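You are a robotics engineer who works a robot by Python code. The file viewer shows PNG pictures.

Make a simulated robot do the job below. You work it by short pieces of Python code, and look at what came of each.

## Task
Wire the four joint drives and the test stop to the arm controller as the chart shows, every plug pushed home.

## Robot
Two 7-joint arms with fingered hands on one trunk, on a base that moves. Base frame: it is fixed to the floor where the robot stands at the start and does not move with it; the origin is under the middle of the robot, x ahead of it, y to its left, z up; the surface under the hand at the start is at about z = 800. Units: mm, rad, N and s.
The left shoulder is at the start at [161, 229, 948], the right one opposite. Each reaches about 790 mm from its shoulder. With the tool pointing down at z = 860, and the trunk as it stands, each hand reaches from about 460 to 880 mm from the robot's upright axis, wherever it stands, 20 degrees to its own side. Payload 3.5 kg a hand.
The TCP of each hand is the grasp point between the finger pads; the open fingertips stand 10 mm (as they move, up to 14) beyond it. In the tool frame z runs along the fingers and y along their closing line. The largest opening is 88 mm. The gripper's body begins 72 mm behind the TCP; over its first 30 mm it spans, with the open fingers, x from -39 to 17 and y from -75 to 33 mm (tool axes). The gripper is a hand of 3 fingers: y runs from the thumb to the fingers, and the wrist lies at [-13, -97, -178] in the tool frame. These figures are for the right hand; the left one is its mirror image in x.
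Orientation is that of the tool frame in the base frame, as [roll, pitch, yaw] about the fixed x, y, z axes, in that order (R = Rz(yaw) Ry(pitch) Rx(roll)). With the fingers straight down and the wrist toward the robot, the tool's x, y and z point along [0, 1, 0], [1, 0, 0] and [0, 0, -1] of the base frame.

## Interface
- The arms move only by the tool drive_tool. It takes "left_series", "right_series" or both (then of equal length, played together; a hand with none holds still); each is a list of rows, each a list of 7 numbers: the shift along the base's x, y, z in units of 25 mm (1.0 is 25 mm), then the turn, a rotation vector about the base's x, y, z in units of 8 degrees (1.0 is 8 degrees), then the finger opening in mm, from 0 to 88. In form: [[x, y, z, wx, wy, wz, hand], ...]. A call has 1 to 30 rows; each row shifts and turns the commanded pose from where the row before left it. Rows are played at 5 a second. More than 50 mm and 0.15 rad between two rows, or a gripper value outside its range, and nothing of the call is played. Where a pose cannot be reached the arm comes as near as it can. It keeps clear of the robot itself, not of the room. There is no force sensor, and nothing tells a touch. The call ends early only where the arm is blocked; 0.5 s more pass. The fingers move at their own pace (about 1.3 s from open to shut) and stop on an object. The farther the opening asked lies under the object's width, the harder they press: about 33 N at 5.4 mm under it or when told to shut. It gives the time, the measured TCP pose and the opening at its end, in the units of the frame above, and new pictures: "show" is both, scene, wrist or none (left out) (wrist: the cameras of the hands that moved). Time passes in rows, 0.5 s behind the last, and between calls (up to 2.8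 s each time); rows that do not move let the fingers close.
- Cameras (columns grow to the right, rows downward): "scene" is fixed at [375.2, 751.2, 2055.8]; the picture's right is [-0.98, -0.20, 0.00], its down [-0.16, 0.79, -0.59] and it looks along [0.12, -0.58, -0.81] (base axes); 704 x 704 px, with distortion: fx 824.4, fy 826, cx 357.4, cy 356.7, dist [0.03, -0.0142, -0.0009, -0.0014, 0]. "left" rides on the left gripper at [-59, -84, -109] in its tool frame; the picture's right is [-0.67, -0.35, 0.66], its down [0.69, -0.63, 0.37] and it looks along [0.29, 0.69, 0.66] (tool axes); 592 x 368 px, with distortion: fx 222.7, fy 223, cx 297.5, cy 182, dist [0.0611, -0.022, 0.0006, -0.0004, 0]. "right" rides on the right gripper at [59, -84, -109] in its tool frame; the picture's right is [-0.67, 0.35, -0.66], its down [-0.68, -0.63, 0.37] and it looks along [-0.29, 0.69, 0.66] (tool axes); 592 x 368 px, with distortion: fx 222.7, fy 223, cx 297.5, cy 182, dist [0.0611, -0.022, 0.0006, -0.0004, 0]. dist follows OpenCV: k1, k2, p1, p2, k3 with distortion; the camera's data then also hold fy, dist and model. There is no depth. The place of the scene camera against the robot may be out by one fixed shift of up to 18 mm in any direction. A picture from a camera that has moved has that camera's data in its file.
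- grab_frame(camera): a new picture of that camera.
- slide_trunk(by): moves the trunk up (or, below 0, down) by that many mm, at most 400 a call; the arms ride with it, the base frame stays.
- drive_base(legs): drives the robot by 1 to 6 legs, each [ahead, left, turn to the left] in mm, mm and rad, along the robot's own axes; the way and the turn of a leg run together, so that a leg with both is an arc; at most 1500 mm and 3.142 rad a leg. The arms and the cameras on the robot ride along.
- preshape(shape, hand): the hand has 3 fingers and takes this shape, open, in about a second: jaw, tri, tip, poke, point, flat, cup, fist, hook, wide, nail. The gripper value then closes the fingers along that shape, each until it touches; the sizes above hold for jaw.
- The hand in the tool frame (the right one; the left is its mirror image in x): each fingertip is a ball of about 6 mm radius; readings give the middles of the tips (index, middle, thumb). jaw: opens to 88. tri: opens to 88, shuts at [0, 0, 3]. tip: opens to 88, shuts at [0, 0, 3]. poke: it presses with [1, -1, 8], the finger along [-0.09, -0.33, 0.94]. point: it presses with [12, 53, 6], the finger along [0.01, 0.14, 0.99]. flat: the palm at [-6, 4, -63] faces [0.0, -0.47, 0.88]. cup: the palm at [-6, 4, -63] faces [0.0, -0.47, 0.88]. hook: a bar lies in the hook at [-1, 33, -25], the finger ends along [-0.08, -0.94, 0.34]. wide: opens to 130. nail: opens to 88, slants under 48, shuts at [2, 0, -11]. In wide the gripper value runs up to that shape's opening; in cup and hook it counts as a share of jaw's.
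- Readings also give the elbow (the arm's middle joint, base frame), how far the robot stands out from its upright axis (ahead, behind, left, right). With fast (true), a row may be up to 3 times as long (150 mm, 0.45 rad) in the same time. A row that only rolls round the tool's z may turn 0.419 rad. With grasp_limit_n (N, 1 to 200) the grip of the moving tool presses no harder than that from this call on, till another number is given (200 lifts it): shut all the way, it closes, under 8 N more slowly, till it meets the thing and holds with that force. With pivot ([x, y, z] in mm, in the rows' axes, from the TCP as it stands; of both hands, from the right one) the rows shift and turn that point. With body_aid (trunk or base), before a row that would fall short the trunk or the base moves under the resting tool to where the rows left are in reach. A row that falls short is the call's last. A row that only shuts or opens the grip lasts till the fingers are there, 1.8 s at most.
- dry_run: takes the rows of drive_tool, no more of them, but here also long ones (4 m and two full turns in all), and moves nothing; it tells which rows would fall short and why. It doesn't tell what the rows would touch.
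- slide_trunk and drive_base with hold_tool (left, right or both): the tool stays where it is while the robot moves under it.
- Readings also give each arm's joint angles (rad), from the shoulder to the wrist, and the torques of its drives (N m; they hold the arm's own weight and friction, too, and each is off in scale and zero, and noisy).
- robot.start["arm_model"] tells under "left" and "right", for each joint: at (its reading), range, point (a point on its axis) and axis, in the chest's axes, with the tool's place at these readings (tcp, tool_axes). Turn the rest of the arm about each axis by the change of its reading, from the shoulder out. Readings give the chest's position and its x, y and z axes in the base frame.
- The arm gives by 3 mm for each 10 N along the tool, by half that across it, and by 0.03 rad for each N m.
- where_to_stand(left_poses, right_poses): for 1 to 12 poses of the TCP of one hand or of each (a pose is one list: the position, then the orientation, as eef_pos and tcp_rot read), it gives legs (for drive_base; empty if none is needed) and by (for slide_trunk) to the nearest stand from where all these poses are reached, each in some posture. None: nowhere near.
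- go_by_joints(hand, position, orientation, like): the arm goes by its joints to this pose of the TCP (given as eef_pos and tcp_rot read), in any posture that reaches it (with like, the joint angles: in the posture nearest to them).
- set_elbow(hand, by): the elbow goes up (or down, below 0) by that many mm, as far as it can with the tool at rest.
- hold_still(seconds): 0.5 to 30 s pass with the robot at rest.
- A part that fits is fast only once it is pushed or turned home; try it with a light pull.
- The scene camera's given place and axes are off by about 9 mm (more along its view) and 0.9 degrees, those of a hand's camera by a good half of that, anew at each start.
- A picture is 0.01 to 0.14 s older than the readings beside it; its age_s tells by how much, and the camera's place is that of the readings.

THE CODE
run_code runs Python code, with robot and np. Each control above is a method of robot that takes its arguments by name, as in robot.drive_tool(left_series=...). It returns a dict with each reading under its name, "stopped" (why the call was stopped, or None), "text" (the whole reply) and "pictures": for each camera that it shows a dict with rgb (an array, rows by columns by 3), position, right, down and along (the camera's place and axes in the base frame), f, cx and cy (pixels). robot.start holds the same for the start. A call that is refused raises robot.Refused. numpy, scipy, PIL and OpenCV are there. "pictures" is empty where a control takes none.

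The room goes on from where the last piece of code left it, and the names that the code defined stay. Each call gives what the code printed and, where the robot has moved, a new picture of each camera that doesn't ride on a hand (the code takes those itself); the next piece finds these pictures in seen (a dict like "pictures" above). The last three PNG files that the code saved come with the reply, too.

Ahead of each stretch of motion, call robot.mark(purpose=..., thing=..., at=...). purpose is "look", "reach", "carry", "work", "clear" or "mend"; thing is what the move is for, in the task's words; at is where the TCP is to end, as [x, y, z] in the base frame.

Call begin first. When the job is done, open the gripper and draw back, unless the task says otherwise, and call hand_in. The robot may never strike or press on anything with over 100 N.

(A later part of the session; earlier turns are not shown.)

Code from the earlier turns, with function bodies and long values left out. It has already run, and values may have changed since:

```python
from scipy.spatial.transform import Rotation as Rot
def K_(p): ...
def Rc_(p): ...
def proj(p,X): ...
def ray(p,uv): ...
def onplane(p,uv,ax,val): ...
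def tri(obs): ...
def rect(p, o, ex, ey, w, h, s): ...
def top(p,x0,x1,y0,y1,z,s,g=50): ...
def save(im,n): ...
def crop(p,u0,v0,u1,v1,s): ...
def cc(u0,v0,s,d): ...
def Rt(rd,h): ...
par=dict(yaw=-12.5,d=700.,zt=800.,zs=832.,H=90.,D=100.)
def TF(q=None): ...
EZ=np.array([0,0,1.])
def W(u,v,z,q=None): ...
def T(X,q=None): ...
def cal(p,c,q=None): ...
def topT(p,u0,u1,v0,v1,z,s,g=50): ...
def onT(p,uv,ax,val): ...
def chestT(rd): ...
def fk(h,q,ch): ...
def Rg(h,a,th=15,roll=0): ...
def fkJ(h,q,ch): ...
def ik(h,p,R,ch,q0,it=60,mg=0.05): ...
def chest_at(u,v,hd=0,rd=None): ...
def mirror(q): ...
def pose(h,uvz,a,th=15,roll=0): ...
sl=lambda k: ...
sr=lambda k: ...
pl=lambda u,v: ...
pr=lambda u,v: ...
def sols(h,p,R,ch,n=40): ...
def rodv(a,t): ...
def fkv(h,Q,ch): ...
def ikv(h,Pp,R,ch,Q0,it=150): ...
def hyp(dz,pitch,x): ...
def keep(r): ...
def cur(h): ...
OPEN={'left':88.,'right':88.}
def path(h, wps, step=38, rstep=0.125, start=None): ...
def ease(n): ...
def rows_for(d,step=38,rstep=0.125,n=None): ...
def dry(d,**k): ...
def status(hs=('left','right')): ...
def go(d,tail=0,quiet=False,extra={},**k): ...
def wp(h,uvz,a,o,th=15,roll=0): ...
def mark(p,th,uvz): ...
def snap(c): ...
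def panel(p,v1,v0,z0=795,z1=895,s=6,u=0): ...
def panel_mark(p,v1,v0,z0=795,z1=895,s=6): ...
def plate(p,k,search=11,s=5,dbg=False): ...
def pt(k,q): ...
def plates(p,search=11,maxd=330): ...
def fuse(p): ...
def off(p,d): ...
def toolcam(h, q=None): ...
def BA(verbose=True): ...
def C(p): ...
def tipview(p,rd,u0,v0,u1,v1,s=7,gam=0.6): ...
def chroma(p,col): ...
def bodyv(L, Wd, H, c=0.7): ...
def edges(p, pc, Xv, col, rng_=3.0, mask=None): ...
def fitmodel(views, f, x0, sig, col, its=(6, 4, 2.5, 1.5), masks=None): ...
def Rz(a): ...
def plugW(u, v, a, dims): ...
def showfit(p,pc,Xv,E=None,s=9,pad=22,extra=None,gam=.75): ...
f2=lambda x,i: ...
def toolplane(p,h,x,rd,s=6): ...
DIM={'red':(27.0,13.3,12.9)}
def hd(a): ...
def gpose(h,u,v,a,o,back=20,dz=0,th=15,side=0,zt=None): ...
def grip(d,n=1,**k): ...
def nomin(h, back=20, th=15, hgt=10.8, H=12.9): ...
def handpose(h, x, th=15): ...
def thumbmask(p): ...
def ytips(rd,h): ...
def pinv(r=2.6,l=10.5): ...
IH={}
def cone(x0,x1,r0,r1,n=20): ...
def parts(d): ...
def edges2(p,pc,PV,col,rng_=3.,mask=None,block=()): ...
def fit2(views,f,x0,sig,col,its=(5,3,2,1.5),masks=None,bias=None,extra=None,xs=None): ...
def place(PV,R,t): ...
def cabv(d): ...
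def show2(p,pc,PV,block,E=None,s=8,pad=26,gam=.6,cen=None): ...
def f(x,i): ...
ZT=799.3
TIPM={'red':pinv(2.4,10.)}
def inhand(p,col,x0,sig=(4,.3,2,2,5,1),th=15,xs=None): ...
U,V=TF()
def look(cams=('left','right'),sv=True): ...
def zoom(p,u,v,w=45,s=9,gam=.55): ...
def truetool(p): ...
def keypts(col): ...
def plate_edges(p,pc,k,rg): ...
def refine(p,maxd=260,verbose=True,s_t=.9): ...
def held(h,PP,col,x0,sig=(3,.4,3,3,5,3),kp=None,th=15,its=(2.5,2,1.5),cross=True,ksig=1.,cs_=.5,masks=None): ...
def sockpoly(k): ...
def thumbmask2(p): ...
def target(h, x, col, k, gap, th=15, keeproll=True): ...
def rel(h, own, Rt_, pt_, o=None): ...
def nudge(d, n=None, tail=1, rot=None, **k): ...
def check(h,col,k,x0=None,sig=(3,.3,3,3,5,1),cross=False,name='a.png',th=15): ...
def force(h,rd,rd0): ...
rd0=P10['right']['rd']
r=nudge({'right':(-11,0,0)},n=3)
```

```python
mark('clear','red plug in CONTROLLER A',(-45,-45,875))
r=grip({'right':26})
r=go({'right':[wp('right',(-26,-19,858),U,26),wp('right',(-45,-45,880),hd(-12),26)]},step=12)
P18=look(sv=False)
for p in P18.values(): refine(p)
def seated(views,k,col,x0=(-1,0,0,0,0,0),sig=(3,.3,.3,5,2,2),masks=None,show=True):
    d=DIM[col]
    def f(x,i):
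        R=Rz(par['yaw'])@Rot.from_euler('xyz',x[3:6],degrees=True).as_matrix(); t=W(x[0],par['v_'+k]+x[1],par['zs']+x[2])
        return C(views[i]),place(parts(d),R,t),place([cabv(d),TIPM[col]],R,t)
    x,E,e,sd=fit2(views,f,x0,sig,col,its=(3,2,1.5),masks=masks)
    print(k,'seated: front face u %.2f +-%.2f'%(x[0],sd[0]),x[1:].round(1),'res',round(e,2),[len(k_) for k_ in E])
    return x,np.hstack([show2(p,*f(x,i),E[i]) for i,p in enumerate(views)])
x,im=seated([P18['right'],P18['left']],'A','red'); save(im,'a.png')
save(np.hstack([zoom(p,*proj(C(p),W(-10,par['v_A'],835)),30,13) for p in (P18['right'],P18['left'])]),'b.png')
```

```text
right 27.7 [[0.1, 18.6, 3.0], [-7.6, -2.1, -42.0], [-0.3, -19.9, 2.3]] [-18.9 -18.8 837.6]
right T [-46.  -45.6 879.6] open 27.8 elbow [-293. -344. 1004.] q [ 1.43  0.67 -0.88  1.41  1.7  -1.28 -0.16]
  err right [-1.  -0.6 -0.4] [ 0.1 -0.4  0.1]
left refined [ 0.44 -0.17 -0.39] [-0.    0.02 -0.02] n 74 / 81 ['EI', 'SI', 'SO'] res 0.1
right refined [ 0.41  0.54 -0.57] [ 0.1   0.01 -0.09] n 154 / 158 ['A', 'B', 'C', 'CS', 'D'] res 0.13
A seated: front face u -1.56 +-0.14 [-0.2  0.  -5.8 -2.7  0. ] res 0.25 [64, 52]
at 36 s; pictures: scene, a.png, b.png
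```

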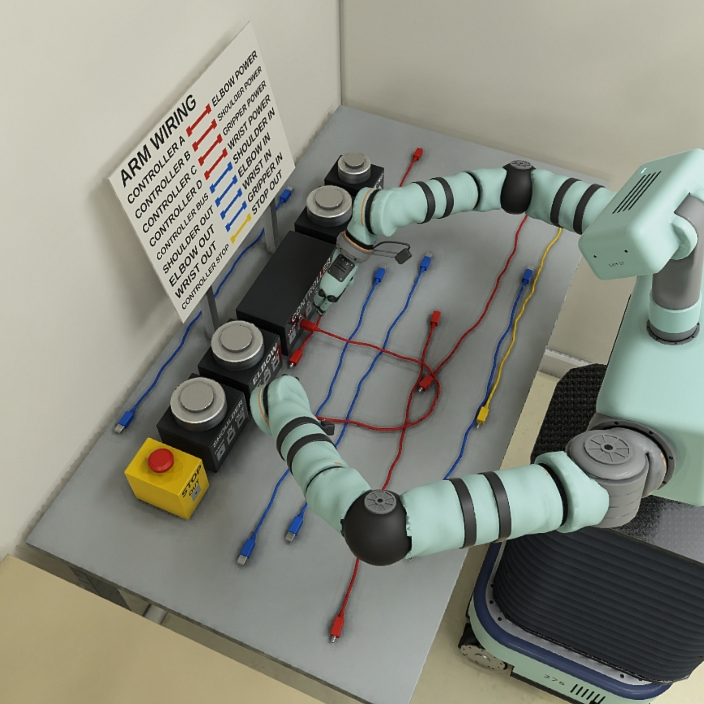

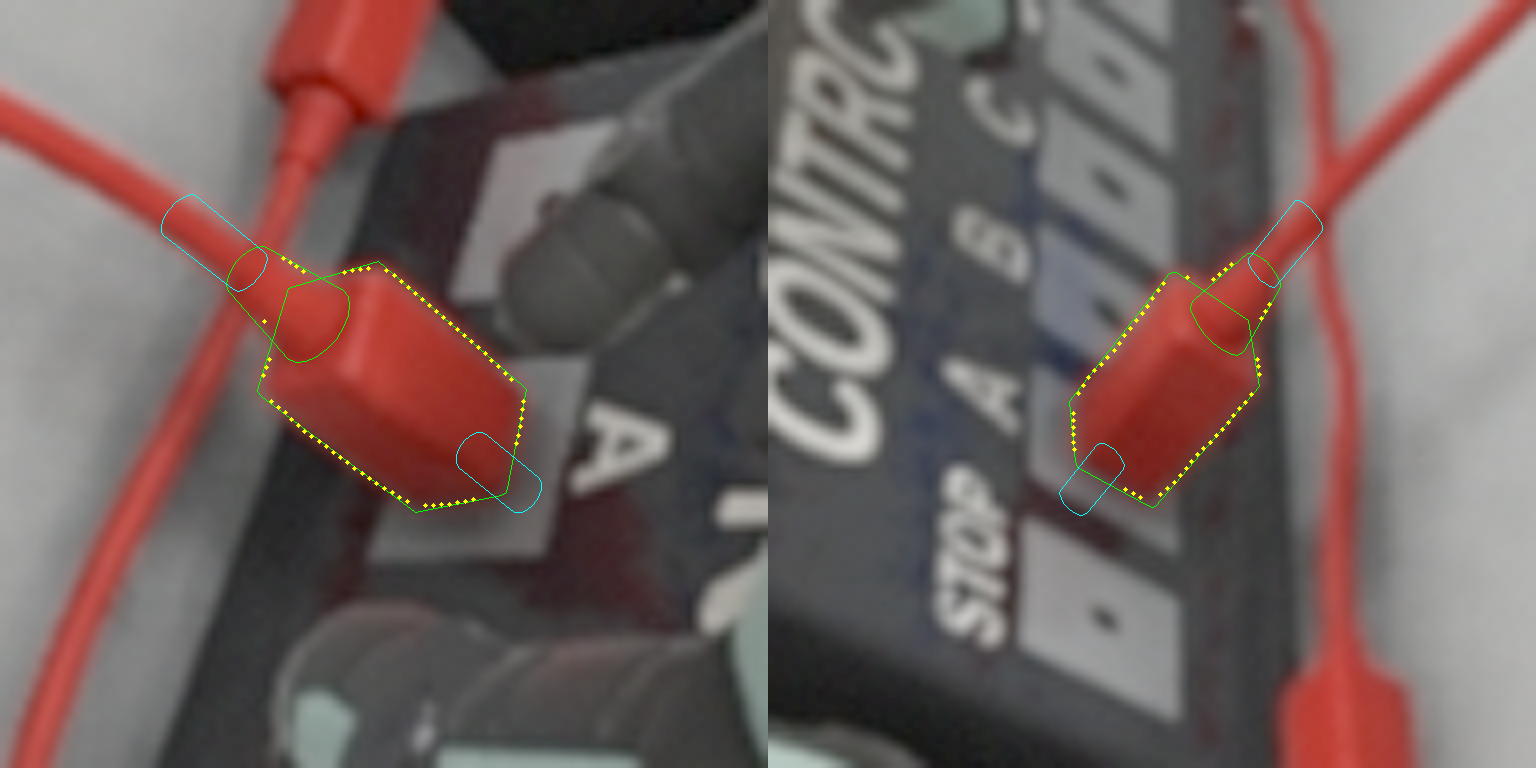

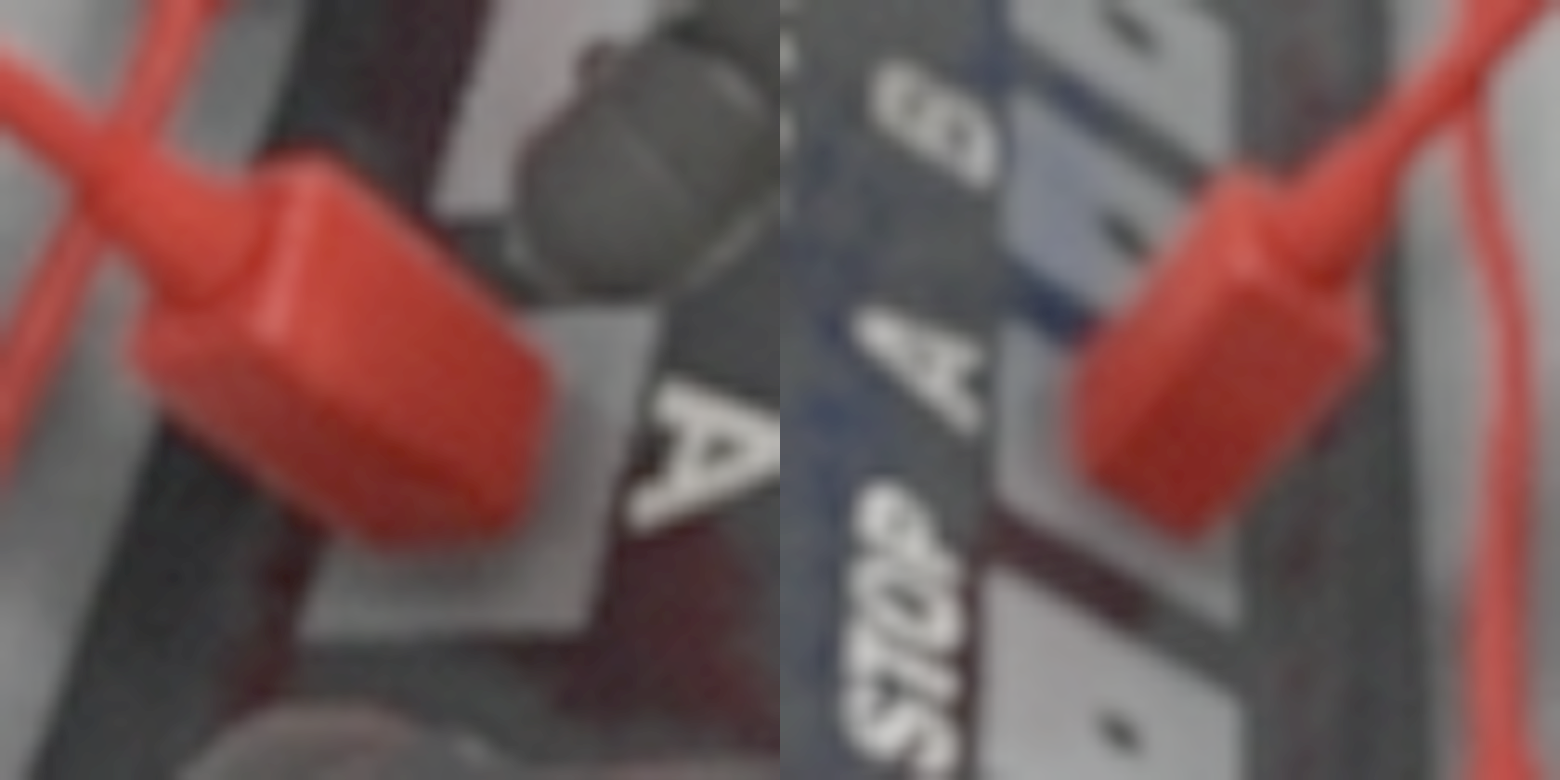

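```python
mark('mend','red plug for ELBOW POWER',(-68,160,817))
r=go({'left':[wp('left',(-68,160,817),hd(0),5,th=6)]},step=8,rstep=.1)
r=grip({'left':26})
r=go({'left':[wp('left',(-72,160,835),hd(0),26,th=12),wp('left',(-78,160,856),hd(3),26,th=28)]},step=10,rstep=.1)
r=keep(robot.preshape(shape='tip',hand='left')); OPEN['left']=88.
P19=look()
```

```text
left T [-67.3 158.9 817.5] open 4.5 elbow [-323.  388. 1061.] q [ 1.54  1.03 -1.4   1.3   2.51 -1.12 -0.95]
  err left [ 0.7 -1.1  0.5] [ 0.3 -0.1  0.1]
left 23.6 [[-4.9, 19.3, 3.7], [9.7, 19.2, 2.8], [-1.0, -20.2, 3.1]] [-67.4 159.1 817.1]
left T [-78.6 159.4 856.5] open 23.7 elbow [-369.  437. 1096.] q [ 1.58  1.28 -1.46  1.76  1.98 -0.61 -0.84]
  err left [-0.6 -0.6  0.5] [ 0.  -0.1 -0.3]
at 42 s; pictures: scene, left.png, right.png
```

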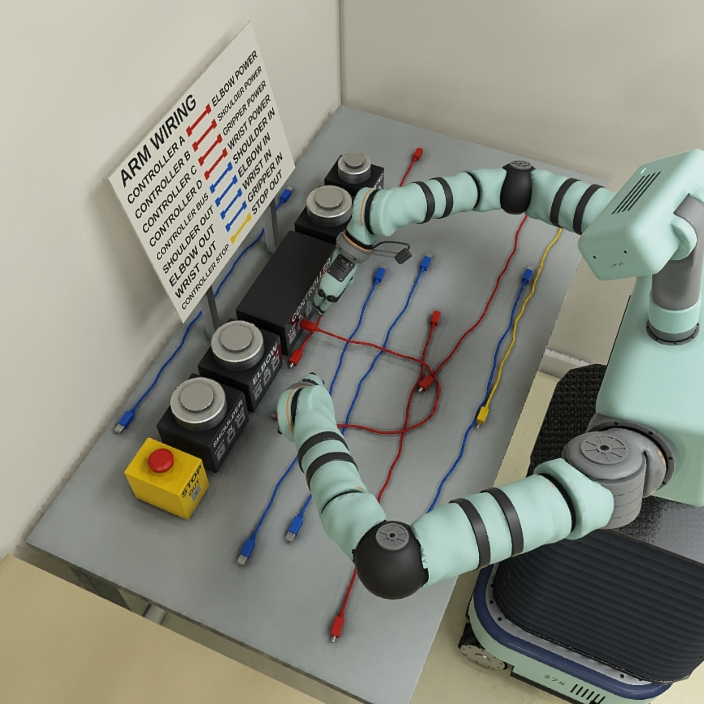

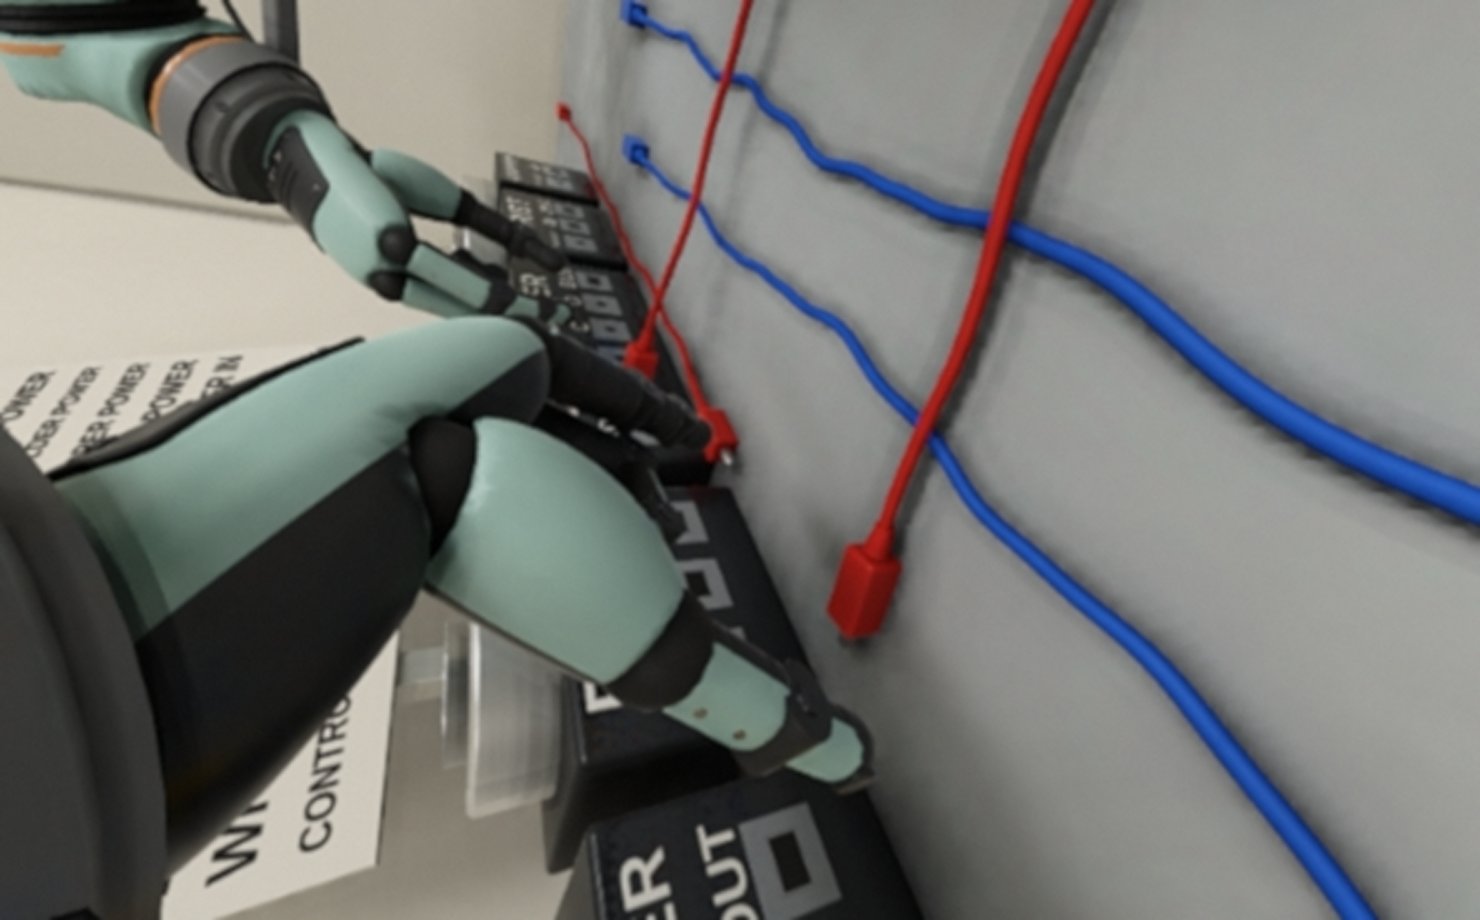

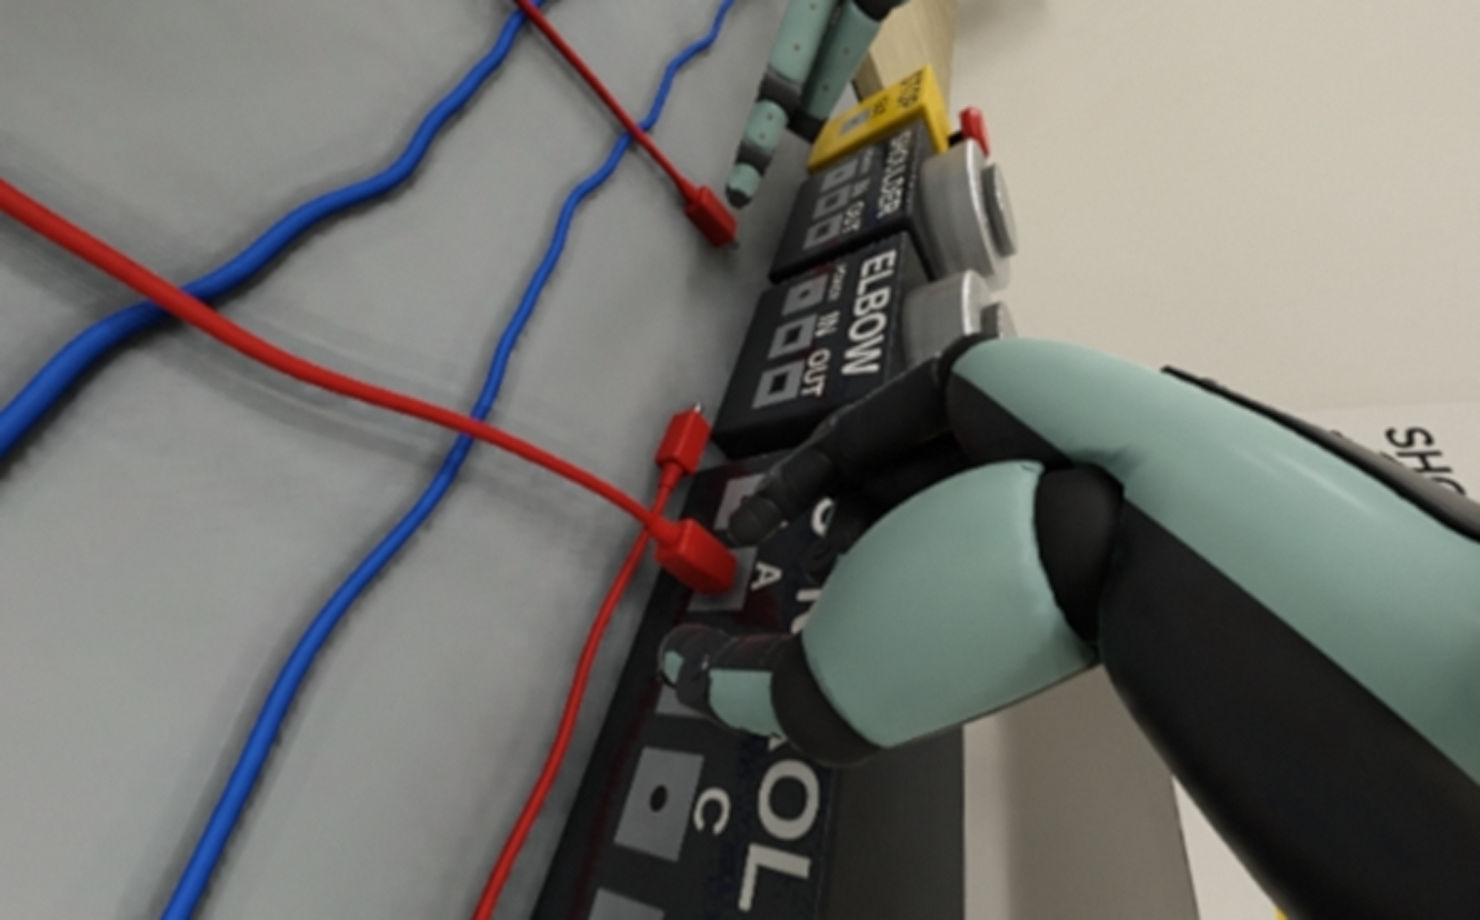

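```python
def ontable(views,col,u,v,a,masks=None,zsig=.4,its=(8,5,3,2,1.5),tilt=.05):
    d=DIM[col]
    def f(x,i):
        R=Rz(x[2]+par['yaw'])@Rot.from_euler('xy',x[4:6],degrees=True).as_matrix(); t=W(x[0],x[1],ZT+d[2]/2+x[3])
        return C(views[i]),place(parts(d),R,t),place([cabv(d),TIPM[col]],R,t)
    x,E,e,sd=fit2(views,f,[u,v,a,0,0,0],[15,15,15,zsig,tilt,tilt],col,its=its,masks=masks)
    print(col,'on table',x.round(2),'sd',sd[:3].round(2),'res',round(e,2),[len(k) for k in E])
    return x,np.hstack([show2(p,*f(x,i),E[i],s=6,pad=32) for i,p in enumerate(views)])
def guess(p,front,rear,s=2.5,z=806):
    a=onT(C(p),np.array(front)/s,2,z); b=onT(C(p),np.array(rear)/s,2,z); return a[0],a[1],np.degrees(np.arctan2(a[1]-b[1],a[0]-b[0]))
for p in P19.values(): refine(p)
g=guess(P19['left'],(853,618),(885,528)); print(g)
x,im=ontable([P19['left'],P19['right']],'red',*g); save(im,'a.png')
TH=25
def gpose(h,u,v,a,o,back=19,dz=0,th=TH,side=0,hgt=9.6):
    a_=np.radians(a); return wp(h,(u-back*np.cos(a_)-side*np.sin(a_),v-back*np.sin(a_)+side*np.cos(a_),ZT+hgt+dz),hd(a),o,th)
gx=x
```

```text
left refined [ 1.5  -0.45  0.14] [ 0.05 -0.03  0.04] n 113 / 120 ['EI', 'EO', 'EP', 'SO'] res 0.12
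right refined [ 0.44  0.47 -0.6 ] [ 0.1   0.01 -0.09] n 149 / 151 ['A', 'B', 'C', 'CS', 'D'] res 0.1
(np.float64(-42.987461528238896), np.float64(165.72665056205767), np.float64(14.997978793717223))
red on table [-41.15 165.86  15.39   0.32  -0.     0.01] sd [0.13 0.12 0.36] res 0.25 [79, 38]
at 42 s; pictures: a.png
```

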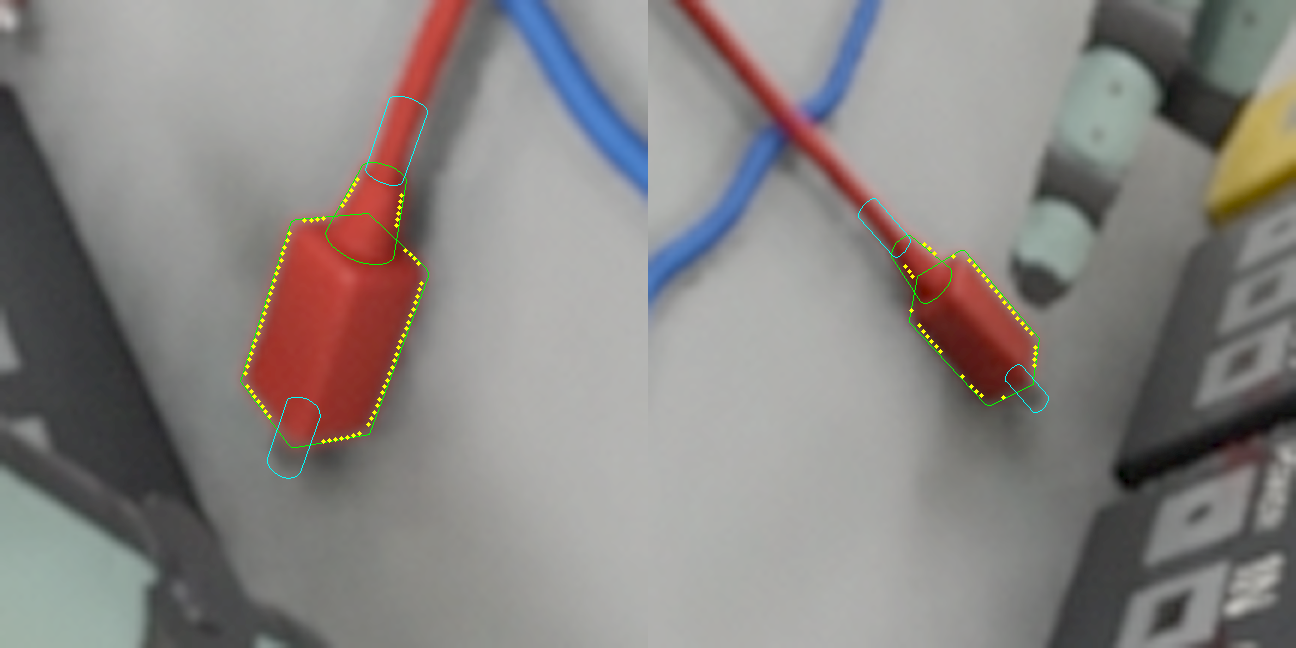

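```python
def gpose(h,u,v,a,o,back=18,dz=0,th=TH,side=0,hgt=9.2):
    a_=np.radians(a); return wp(h,(u-back*np.cos(a_)-side*np.sin(a_),v-back*np.sin(a_)+side*np.cos(a_),ZT+hgt+dz),hd(a),o,th)
def relw(h,own,w): return rel(h,own,w[1],w[0],w[2])
def precheck(h,col,hgt=9.2,back=18):
    p=fuse(snap(h)); tz=T(Rt(p['rd'],h)[1])[2]; d=refine(p,verbose=False) if T(Rt(p['rd'],h)[1])[0]>-130 else None
    tz=T(truetool(p)[1])[2]
    x,im=held(h,{h:p},col,[back,0,ZT+DIM[col][2]/2-tz,0,0,0],sig=(4,4,.4,.3,.3,3),th=TH,cross=False,its=(5,3,2,1.5)); print('   tcp z',tz.round(2)); return x,im
mark('mend','red plug for ELBOW POWER',(-58,161,808.5))
OPEN['left']=24.
r=go({'left':[relw('left',P19['left'],gpose('left',*gx[:3],24,dz=20)),relw('left',P19['left'],gpose('left',*gx[:3],24))]},step=6)
x,im=precheck('left','red'); save(im,'a.png'); print(r['left_fingertips'])
```

```text
left T [-58.3 162.7 811. ] open 25.1 elbow [-348.  415. 1094.] q [ 1.62  1.18 -1.62  1.68  1.66 -0.47 -0.43]
  err left [0.6 2.6 1.4] [-0.   0.1  0.1]
left held [17.7  -1.72 -3.99  0.05  0.07  0.42  0.    0.    0.   -0.27 -0.25] sd [0.51 0.48 0.38 0.3  0.28 0.53] res 0.15 [58] | tip [-32.09 168.13 806.04] rpy [-0.1  0.1 15.9]
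   tcp z 810.07
[[0.0, 17.5, 2.8], [8.6, -3.5, -40.3], [0.0, -17.8, 1.6]]
at 44 s; pictures: scene, a.png
```

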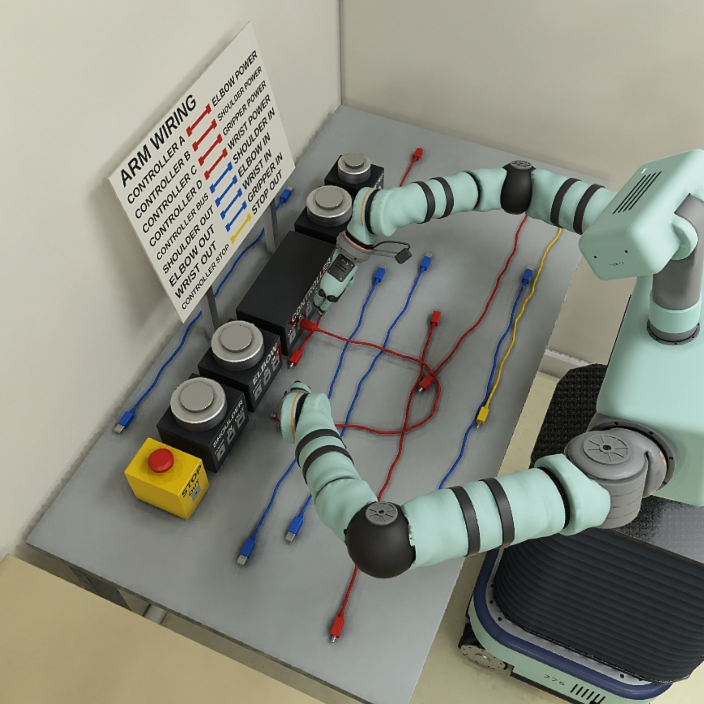

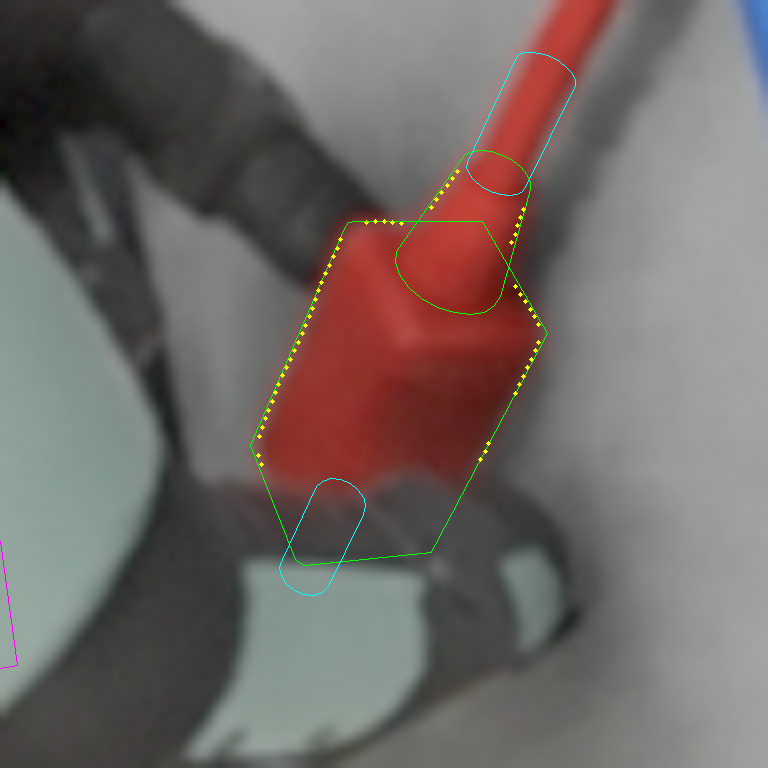

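```python
r=nudge({'left':(0.2,-1.1,-1.1)},tail=0)
r=grip({'left':4})
p=fuse(snap('left')); refine(p,verbose=False)
IH['left'],im=held('left',{'left':p},'red',[17.7,ytips(r,'left'),-2.5,0,0,0],sig=(3,.3,2,2,2,1),th=TH,cross=False)
w=rel('left',p,*target('left',IH['left'],'red','EP',6,th=TH))
mark('carry','red plug to ELBOW POWER',T(w[0]))
R0,p0=cur('left')
r=go({'left':[(p0+EZ*22-U*2,R0,4),(w[0]-U*8,w[1],4),w]},step=10,rstep=.09)
P20,x,im=check('left','red','EP',sig=(3,.3,3,3,4,2),cross=True,th=TH); IH['left']=x; print(r['left_fingertips'],ytips(r,'left'))
```

```text
left asked [ 0.2 -1.1 -1.1] read [ 0.45 -1.85 -0.5 ] open 26.4 tips [0.0, 17.5, 2.8] [0.4, -19.2, 2.2] tq [11.34, 3.07, 3.47, 0.03, 0.02, -0.01, 0.09]
left 15.8 [[-0.9, 10.3, 1.9], [7.3, -3.7, -45.1], [0.8, -10.3, 1.3]] [-58.1 161.2 809.5]
left held [16.54 -0.05 -0.73  2.54 -1.87 -0.63  0.    0.    0.   -0.49 -0.25] sd [0.5  0.29 0.32 1.49 0.86 0.86] res 0.17 [46] | tip [-33.9  167.75 808.73] rpy [ 2.3 -1.8 14.9]
left T [-31.7 150.1 834.8] open 13.4 elbow [-331.  398. 1064.] q [ 1.54  1.07 -1.38  1.42  2.25 -0.81 -1.05]
  err left [-0.5 -1.  -1.9] [ 0.  -0.2 -0.4]
left held [16.8  -0.02 -1.96  2.5  -0.6  -0.47 -0.2   0.01 -0.3  -0.4  -0.17] sd [0.3  0.26 0.28 1.57 0.55 0.58] res 0.24 [42, 22] | tip [ -3.81 150.08 831.16] rpy [ 2.6  1.1 -0.1]
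   tcp [-30.55 150.01 833.81] socket 150.8 835.09
[[-0.9, 10.3, 1.9], [6.6, -1.8, -50.4], [-0.3, -10.2, 1.4]] -0.05000000000000071
at 48 s; pictures: scene, a.png
```

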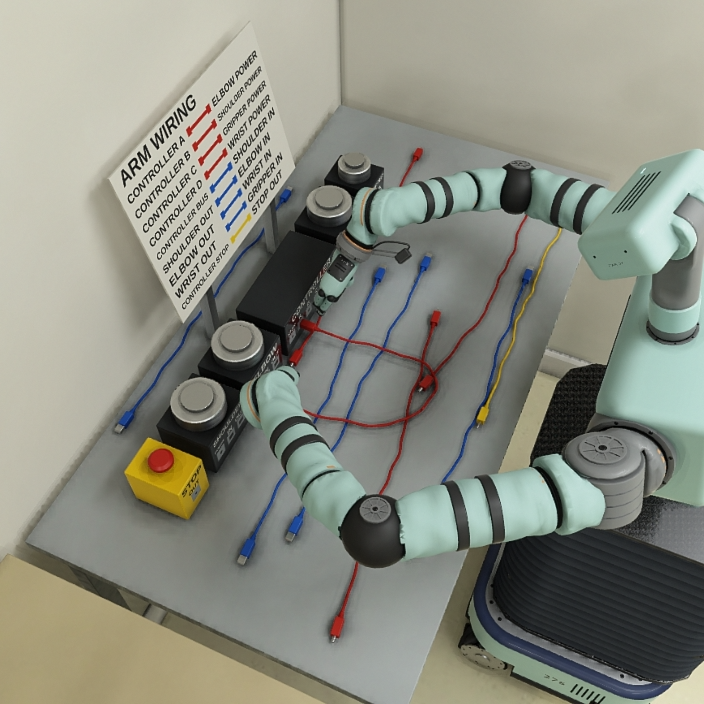

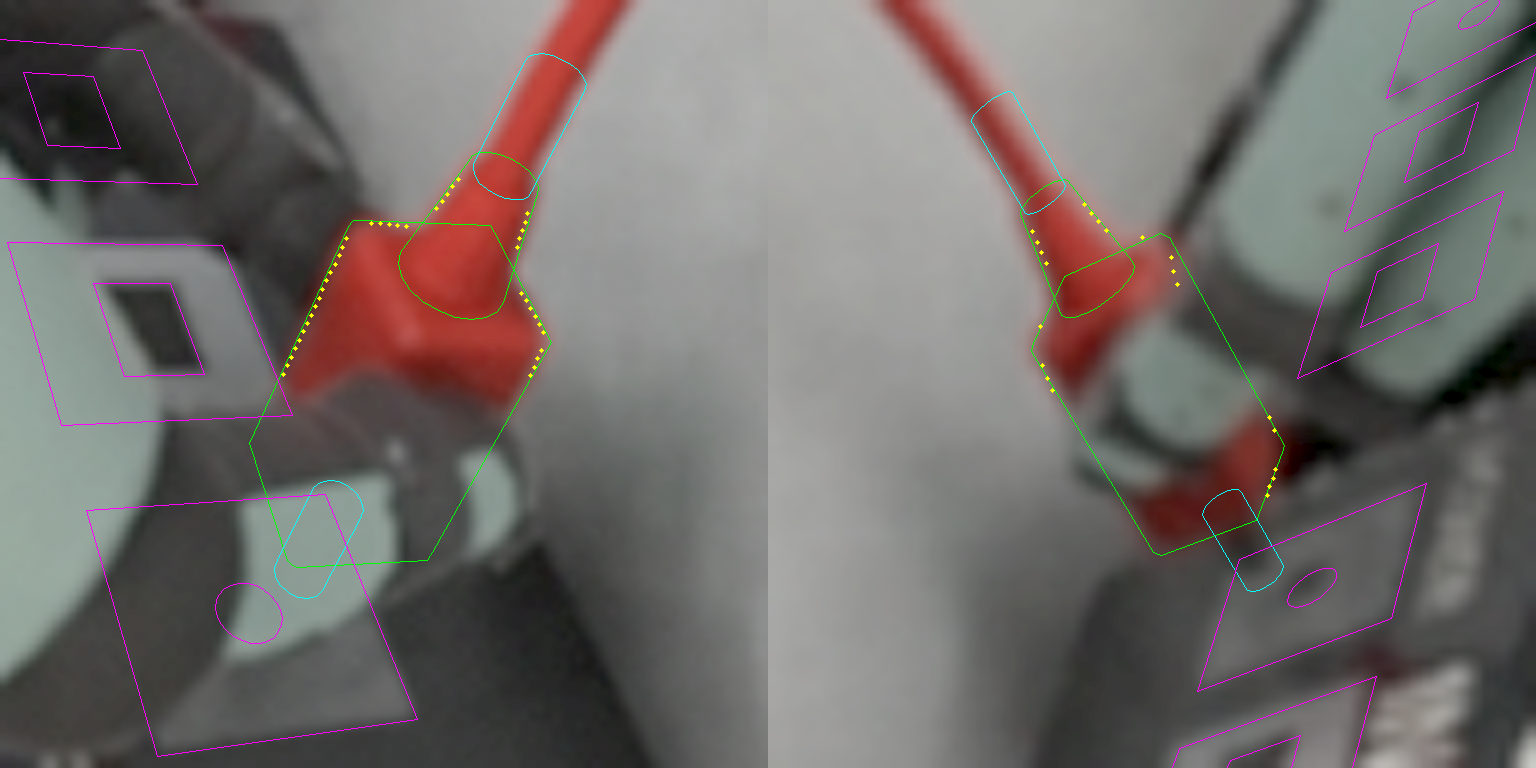

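```python
def tipof(h,PP,x,col,th=None):
    R0,t0=truetool(PP[h]); R,t=handpose(h,x,th or TH); R,t=R0@R,R0@t+t0
    return T(R@np.array(keypts(col)['tip'])+t),Rot.from_matrix(Rz(-par['yaw'])@R).as_euler('xyz',degrees=True)
mark('work','red plug into ELBOW POWER',(-17,150.8,837.5))
r=nudge({'left':(2.3,0.5,3.5)},n=2)
P21,x,im=check('left','red','EP',sig=(3,.3,3,3,4,2),cross=True,th=TH)
```

```text
left asked [2.3 0.5 3.5] read [4.16 1.52 4.3 ] open 15.4 tips [-0.9, 10.3, 1.9] [-0.2, -10.8, 0.5] tq [14.38, 4.58, 4.88, 0.16, 0.08, 0.17, 0.06]
left held [16.54  0.09 -1.96  3.44 -0.12 -0.33 -0.17 -0.09 -0.46 -0.41 -0.23] sd [0.31 0.26 0.28 1.56 0.57 0.6 ] res 0.23 [42, 22] | tip [ -0.94 151.53 835.01] rpy [3.5 1.5 0.2]
   tcp [-27.41 151.23 837.71] socket 150.8 835.09
at 49 s; pictures: scene, a.png
```

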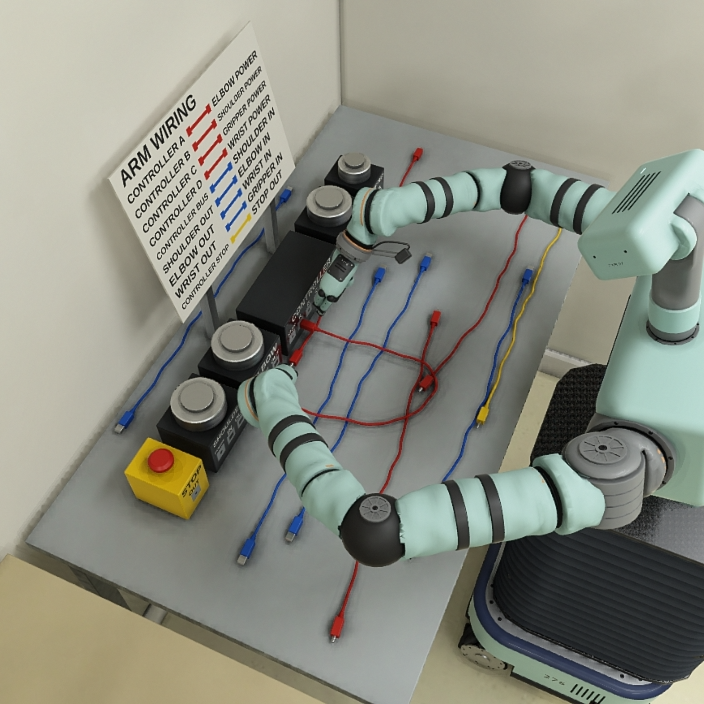

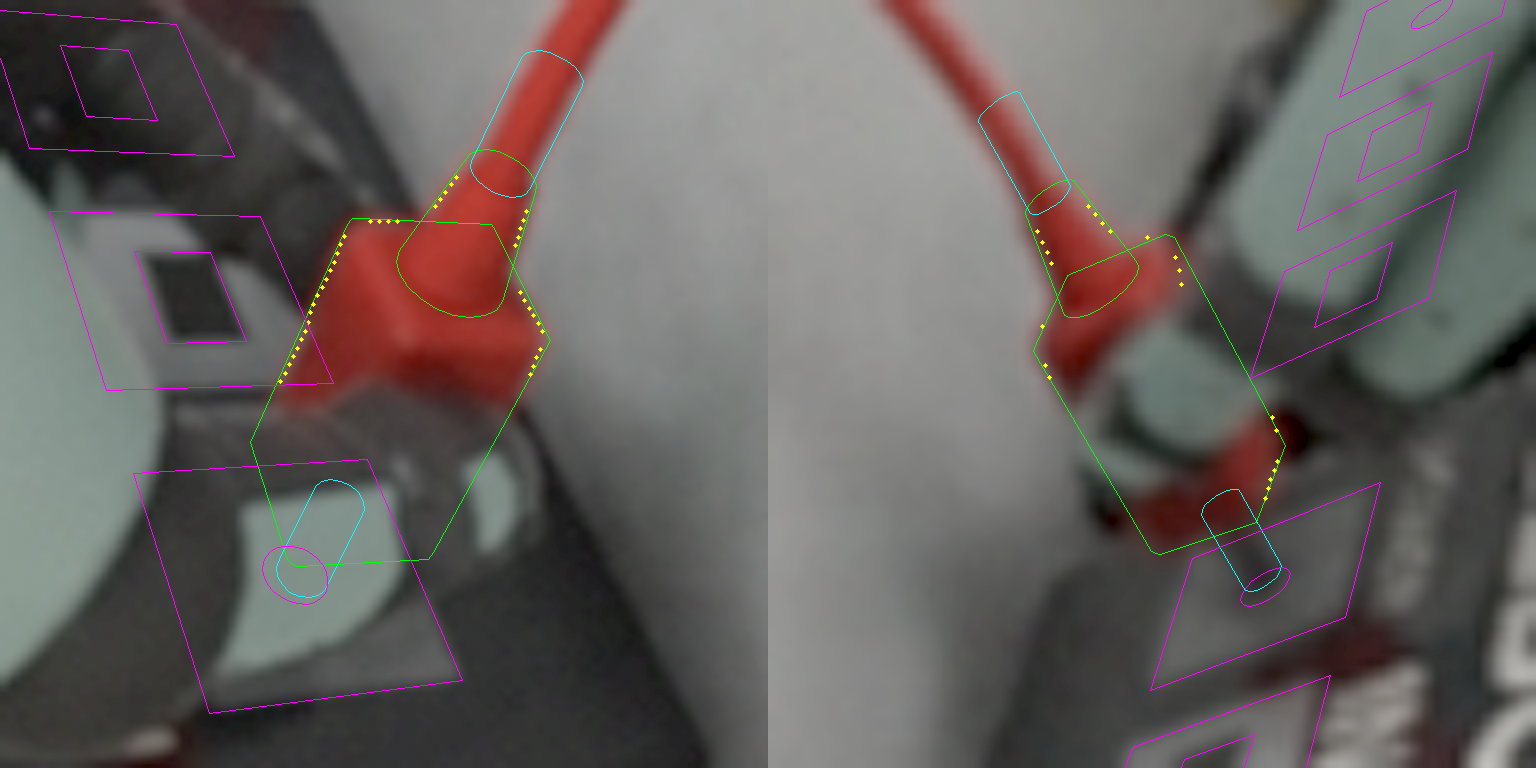

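```python
rd0=P21['left']['rd']
r=nudge({'left':(8,-0.2,0)},n=4); print(force('left',r,rd0))
P22,x,im=check('left','red','EP',sig=(3,.3,3,3,4,2),cross=True,th=TH)
```

```text
left asked [ 8.  -0.2  0. ] read [ 4.52 -1.68  0.4 ] open 14.7 tips [-0.9, 10.3, 1.9] [-1.0, -10.8, 0.5] tq [14.77, 5.7, 5.59, -1.46, -0.18, 0.56, -0.18]
[3.8 0.7 0.6]
left held [15.58 -0.09 -2.64  3.53  2.22 -0.42  0.08  0.04  0.18 -0.22 -0.34] sd [0.33 0.27 0.29 1.5  0.7  0.74] res 0.19 [44, 17] | tip [  2.6  150.72 835.25] rpy [ 3.6  3.9 -0. ]
   tcp [-22.86 150.7  839.03] socket 150.8 835.09
at 50 s; pictures: scene, a.png
```

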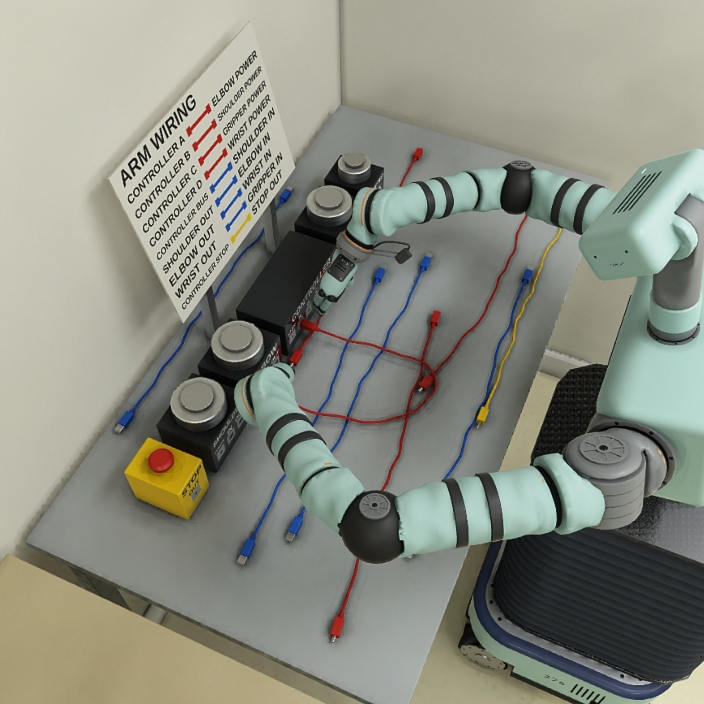

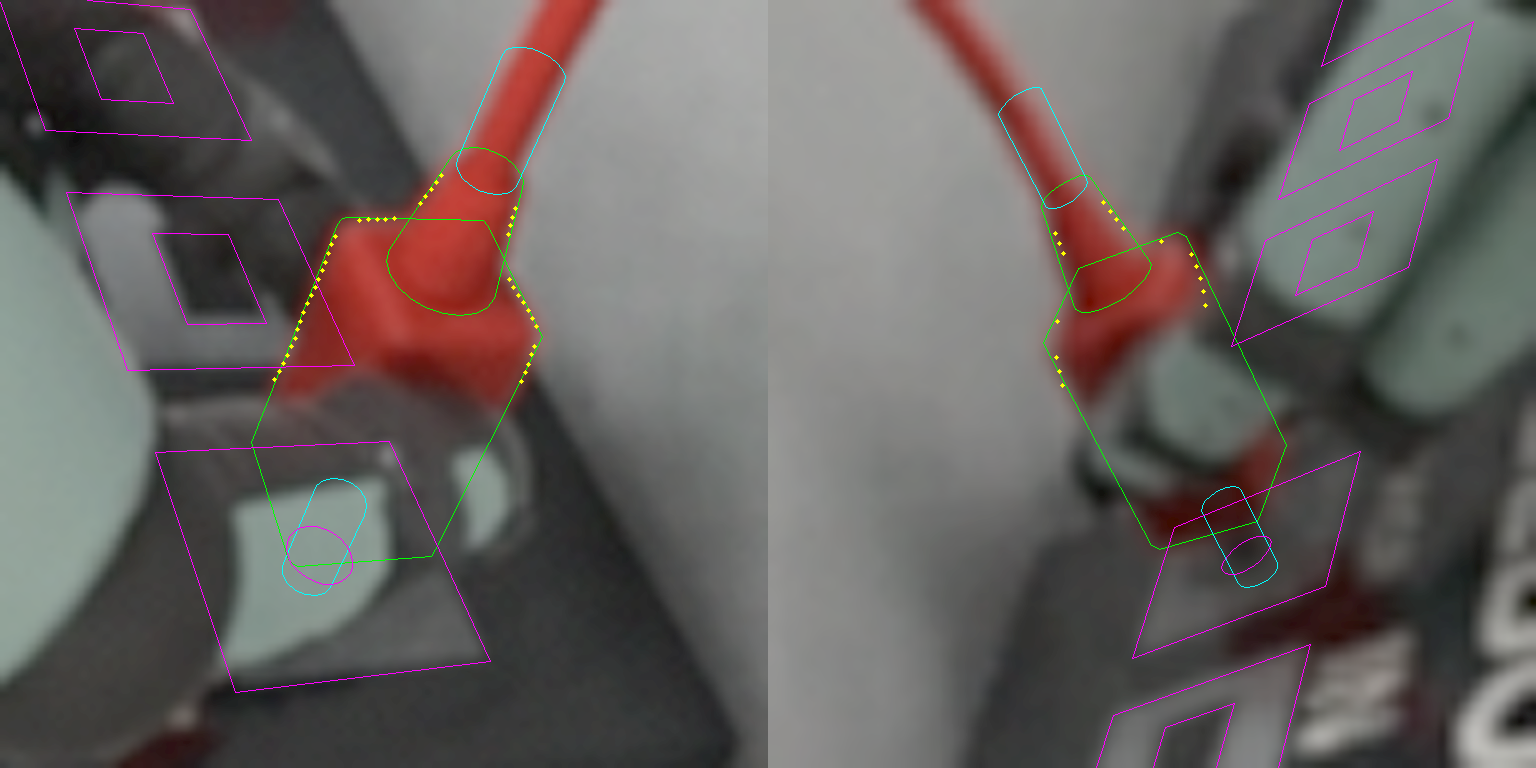

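```python
for d in ((8,0,-1.8),(4,0,-.5)):
    r=nudge({'left':d},n=3); print(force('left',r,rd0))
    P23,x,im=check('left','red','EP',x0=x,sig=(3,.3,3,3,4,2),cross=True,th=TH)
```

```text
left asked [ 8.   0.  -1.8] read [ 7.67  1.03 -1.9 ] open 14.0 tips [-0.9, 10.3, 1.9] [-2.1, -9.8, 0.7] tq [15.69, 5.87, 5.85, -2.57, -0.76, 1.14, -0.29]
[ 9.8  0.4 -1. ]
left held [14.8  -0.27 -1.76  3.77 -1.86  0.67 -0.1   0.24  0.2  -0.14 -0.13] sd [0.31 0.27 0.31 1.64 0.72 0.71] res 0.23 [44, 19] | tip [  8.87 150.62 835.39] rpy [ 3.8 -0.1  1. ]
   tcp [-15.87 150.63 837.57] socket 150.8 835.09
left asked [ 4.   0.  -0.5] read [ 0.14 -1.    0.3 ] open 14.2 tips [-1.8, 10.7, 2.4] [-2.8, -7.9, 1.4] tq [16.48, 6.82, 6.85, -5.04, -1.33, 2.04, -0.52]
[17.7  0.4 -1.6]
left held [13.22 -0.41 -2.27  3.55 -0.9   0.32  0.22  0.11  0.49 -0.15 -0.24] sd [0.31 0.27 0.3  1.61 0.71 0.71] res 0.18 [43, 18] | tip [  8.68 150.8  835.34] rpy [3.7 0.9 0.6]
   tcp [-14.46 151.03 838.21] socket 150.8 835.09
at 52 s; pictures: scene, a.png
```

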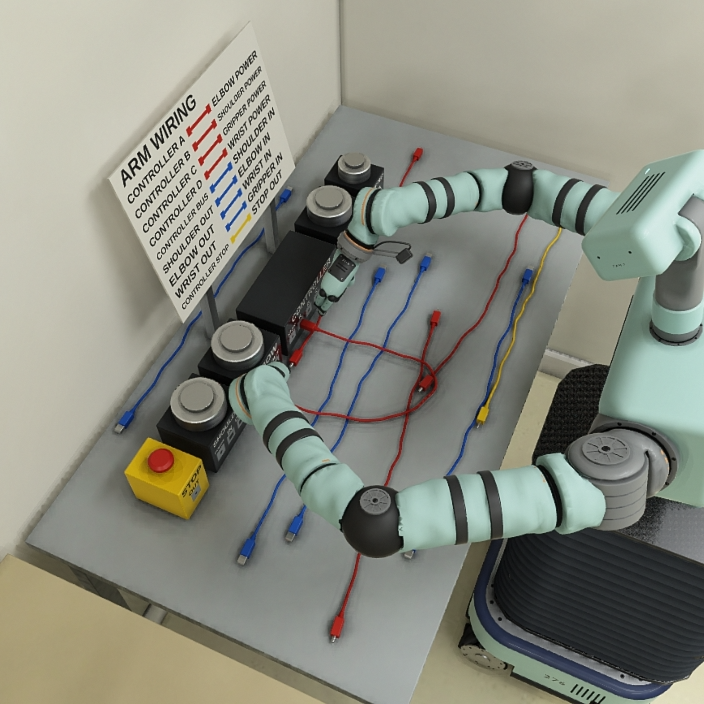

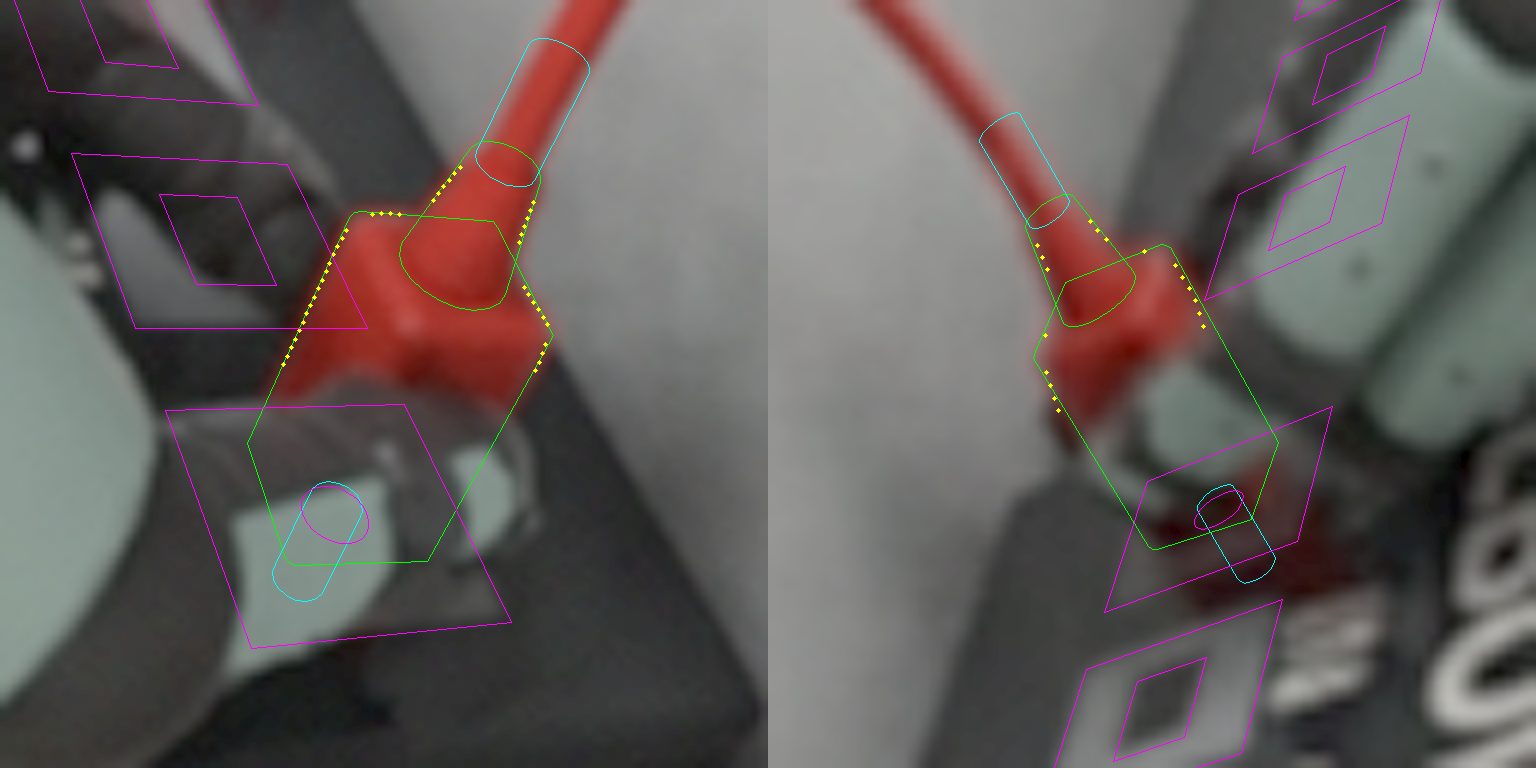

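```python
r=nudge({'left':(4,0,-.6)},n=2); print(force('left',r,rd0))
P23,x,im=check('left','red','EP',x0=x,sig=(3,.3,3,3,4,2),cross=True,th=TH)
tip,_=tipof('left',P23,x,'red')
if tip[0]<9.4:
    r=nudge({'left':(-16,0,2.2)},n=3); print(force('left',r,rd0))
    P23,x,im=check('left','red','EP',x0=IH['left'],sig=(3,.3,3,3,4,2),cross=True,th=TH,name='b.png')
```

```text
left asked [ 4.   0.  -0.6] read [ 3.16  1.38 -0.1 ] open 14.3 tips [-1.8, 10.7, 2.4] [-4.9, -9.5, 0.5] tq [17.02, 6.07, 6.38, -5.57, -1.54, 2.38, -0.56]
[21.2 -0.8 -3.6]
left held [10.62 -0.59 -2.56  2.67 -1.11  0.23  0.14  0.2   0.51 -0.14 -0.19] sd [0.3  0.26 0.27 1.58 0.65 0.68] res 0.19 [49, 22] | tip [  8.56 150.67 835.36] rpy [2.9 0.9 0.5]
   tcp [-11.97 151.11 838.44] socket 150.8 835.09
left asked [-16.    0.    2.2] read [-4.31  0.4   1.5 ] open 13.1 tips [-0.5, 10.2, 2.8] [-0.4, -9.3, 1.6] tq [12.62, 4.41, 3.71, 2.21, 0.76, -0.76, 0.24]
[-8.4  0.5  0.7]
left held [14.5  -0.36 -1.21  4.32 -2.62  0.37  0.09  0.33  0.7  -0.14 -0.37] sd [0.31 0.27 0.3  1.64 0.71 0.71] res 0.29 [48, 19] | tip [  8.07 151.91 836.32] rpy [ 4.4 -1.   1. ]
   tcp [-16.39 151.92 837.76] socket 150.8 835.09
at 54 s; pictures: scene, a.png, b.png
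```

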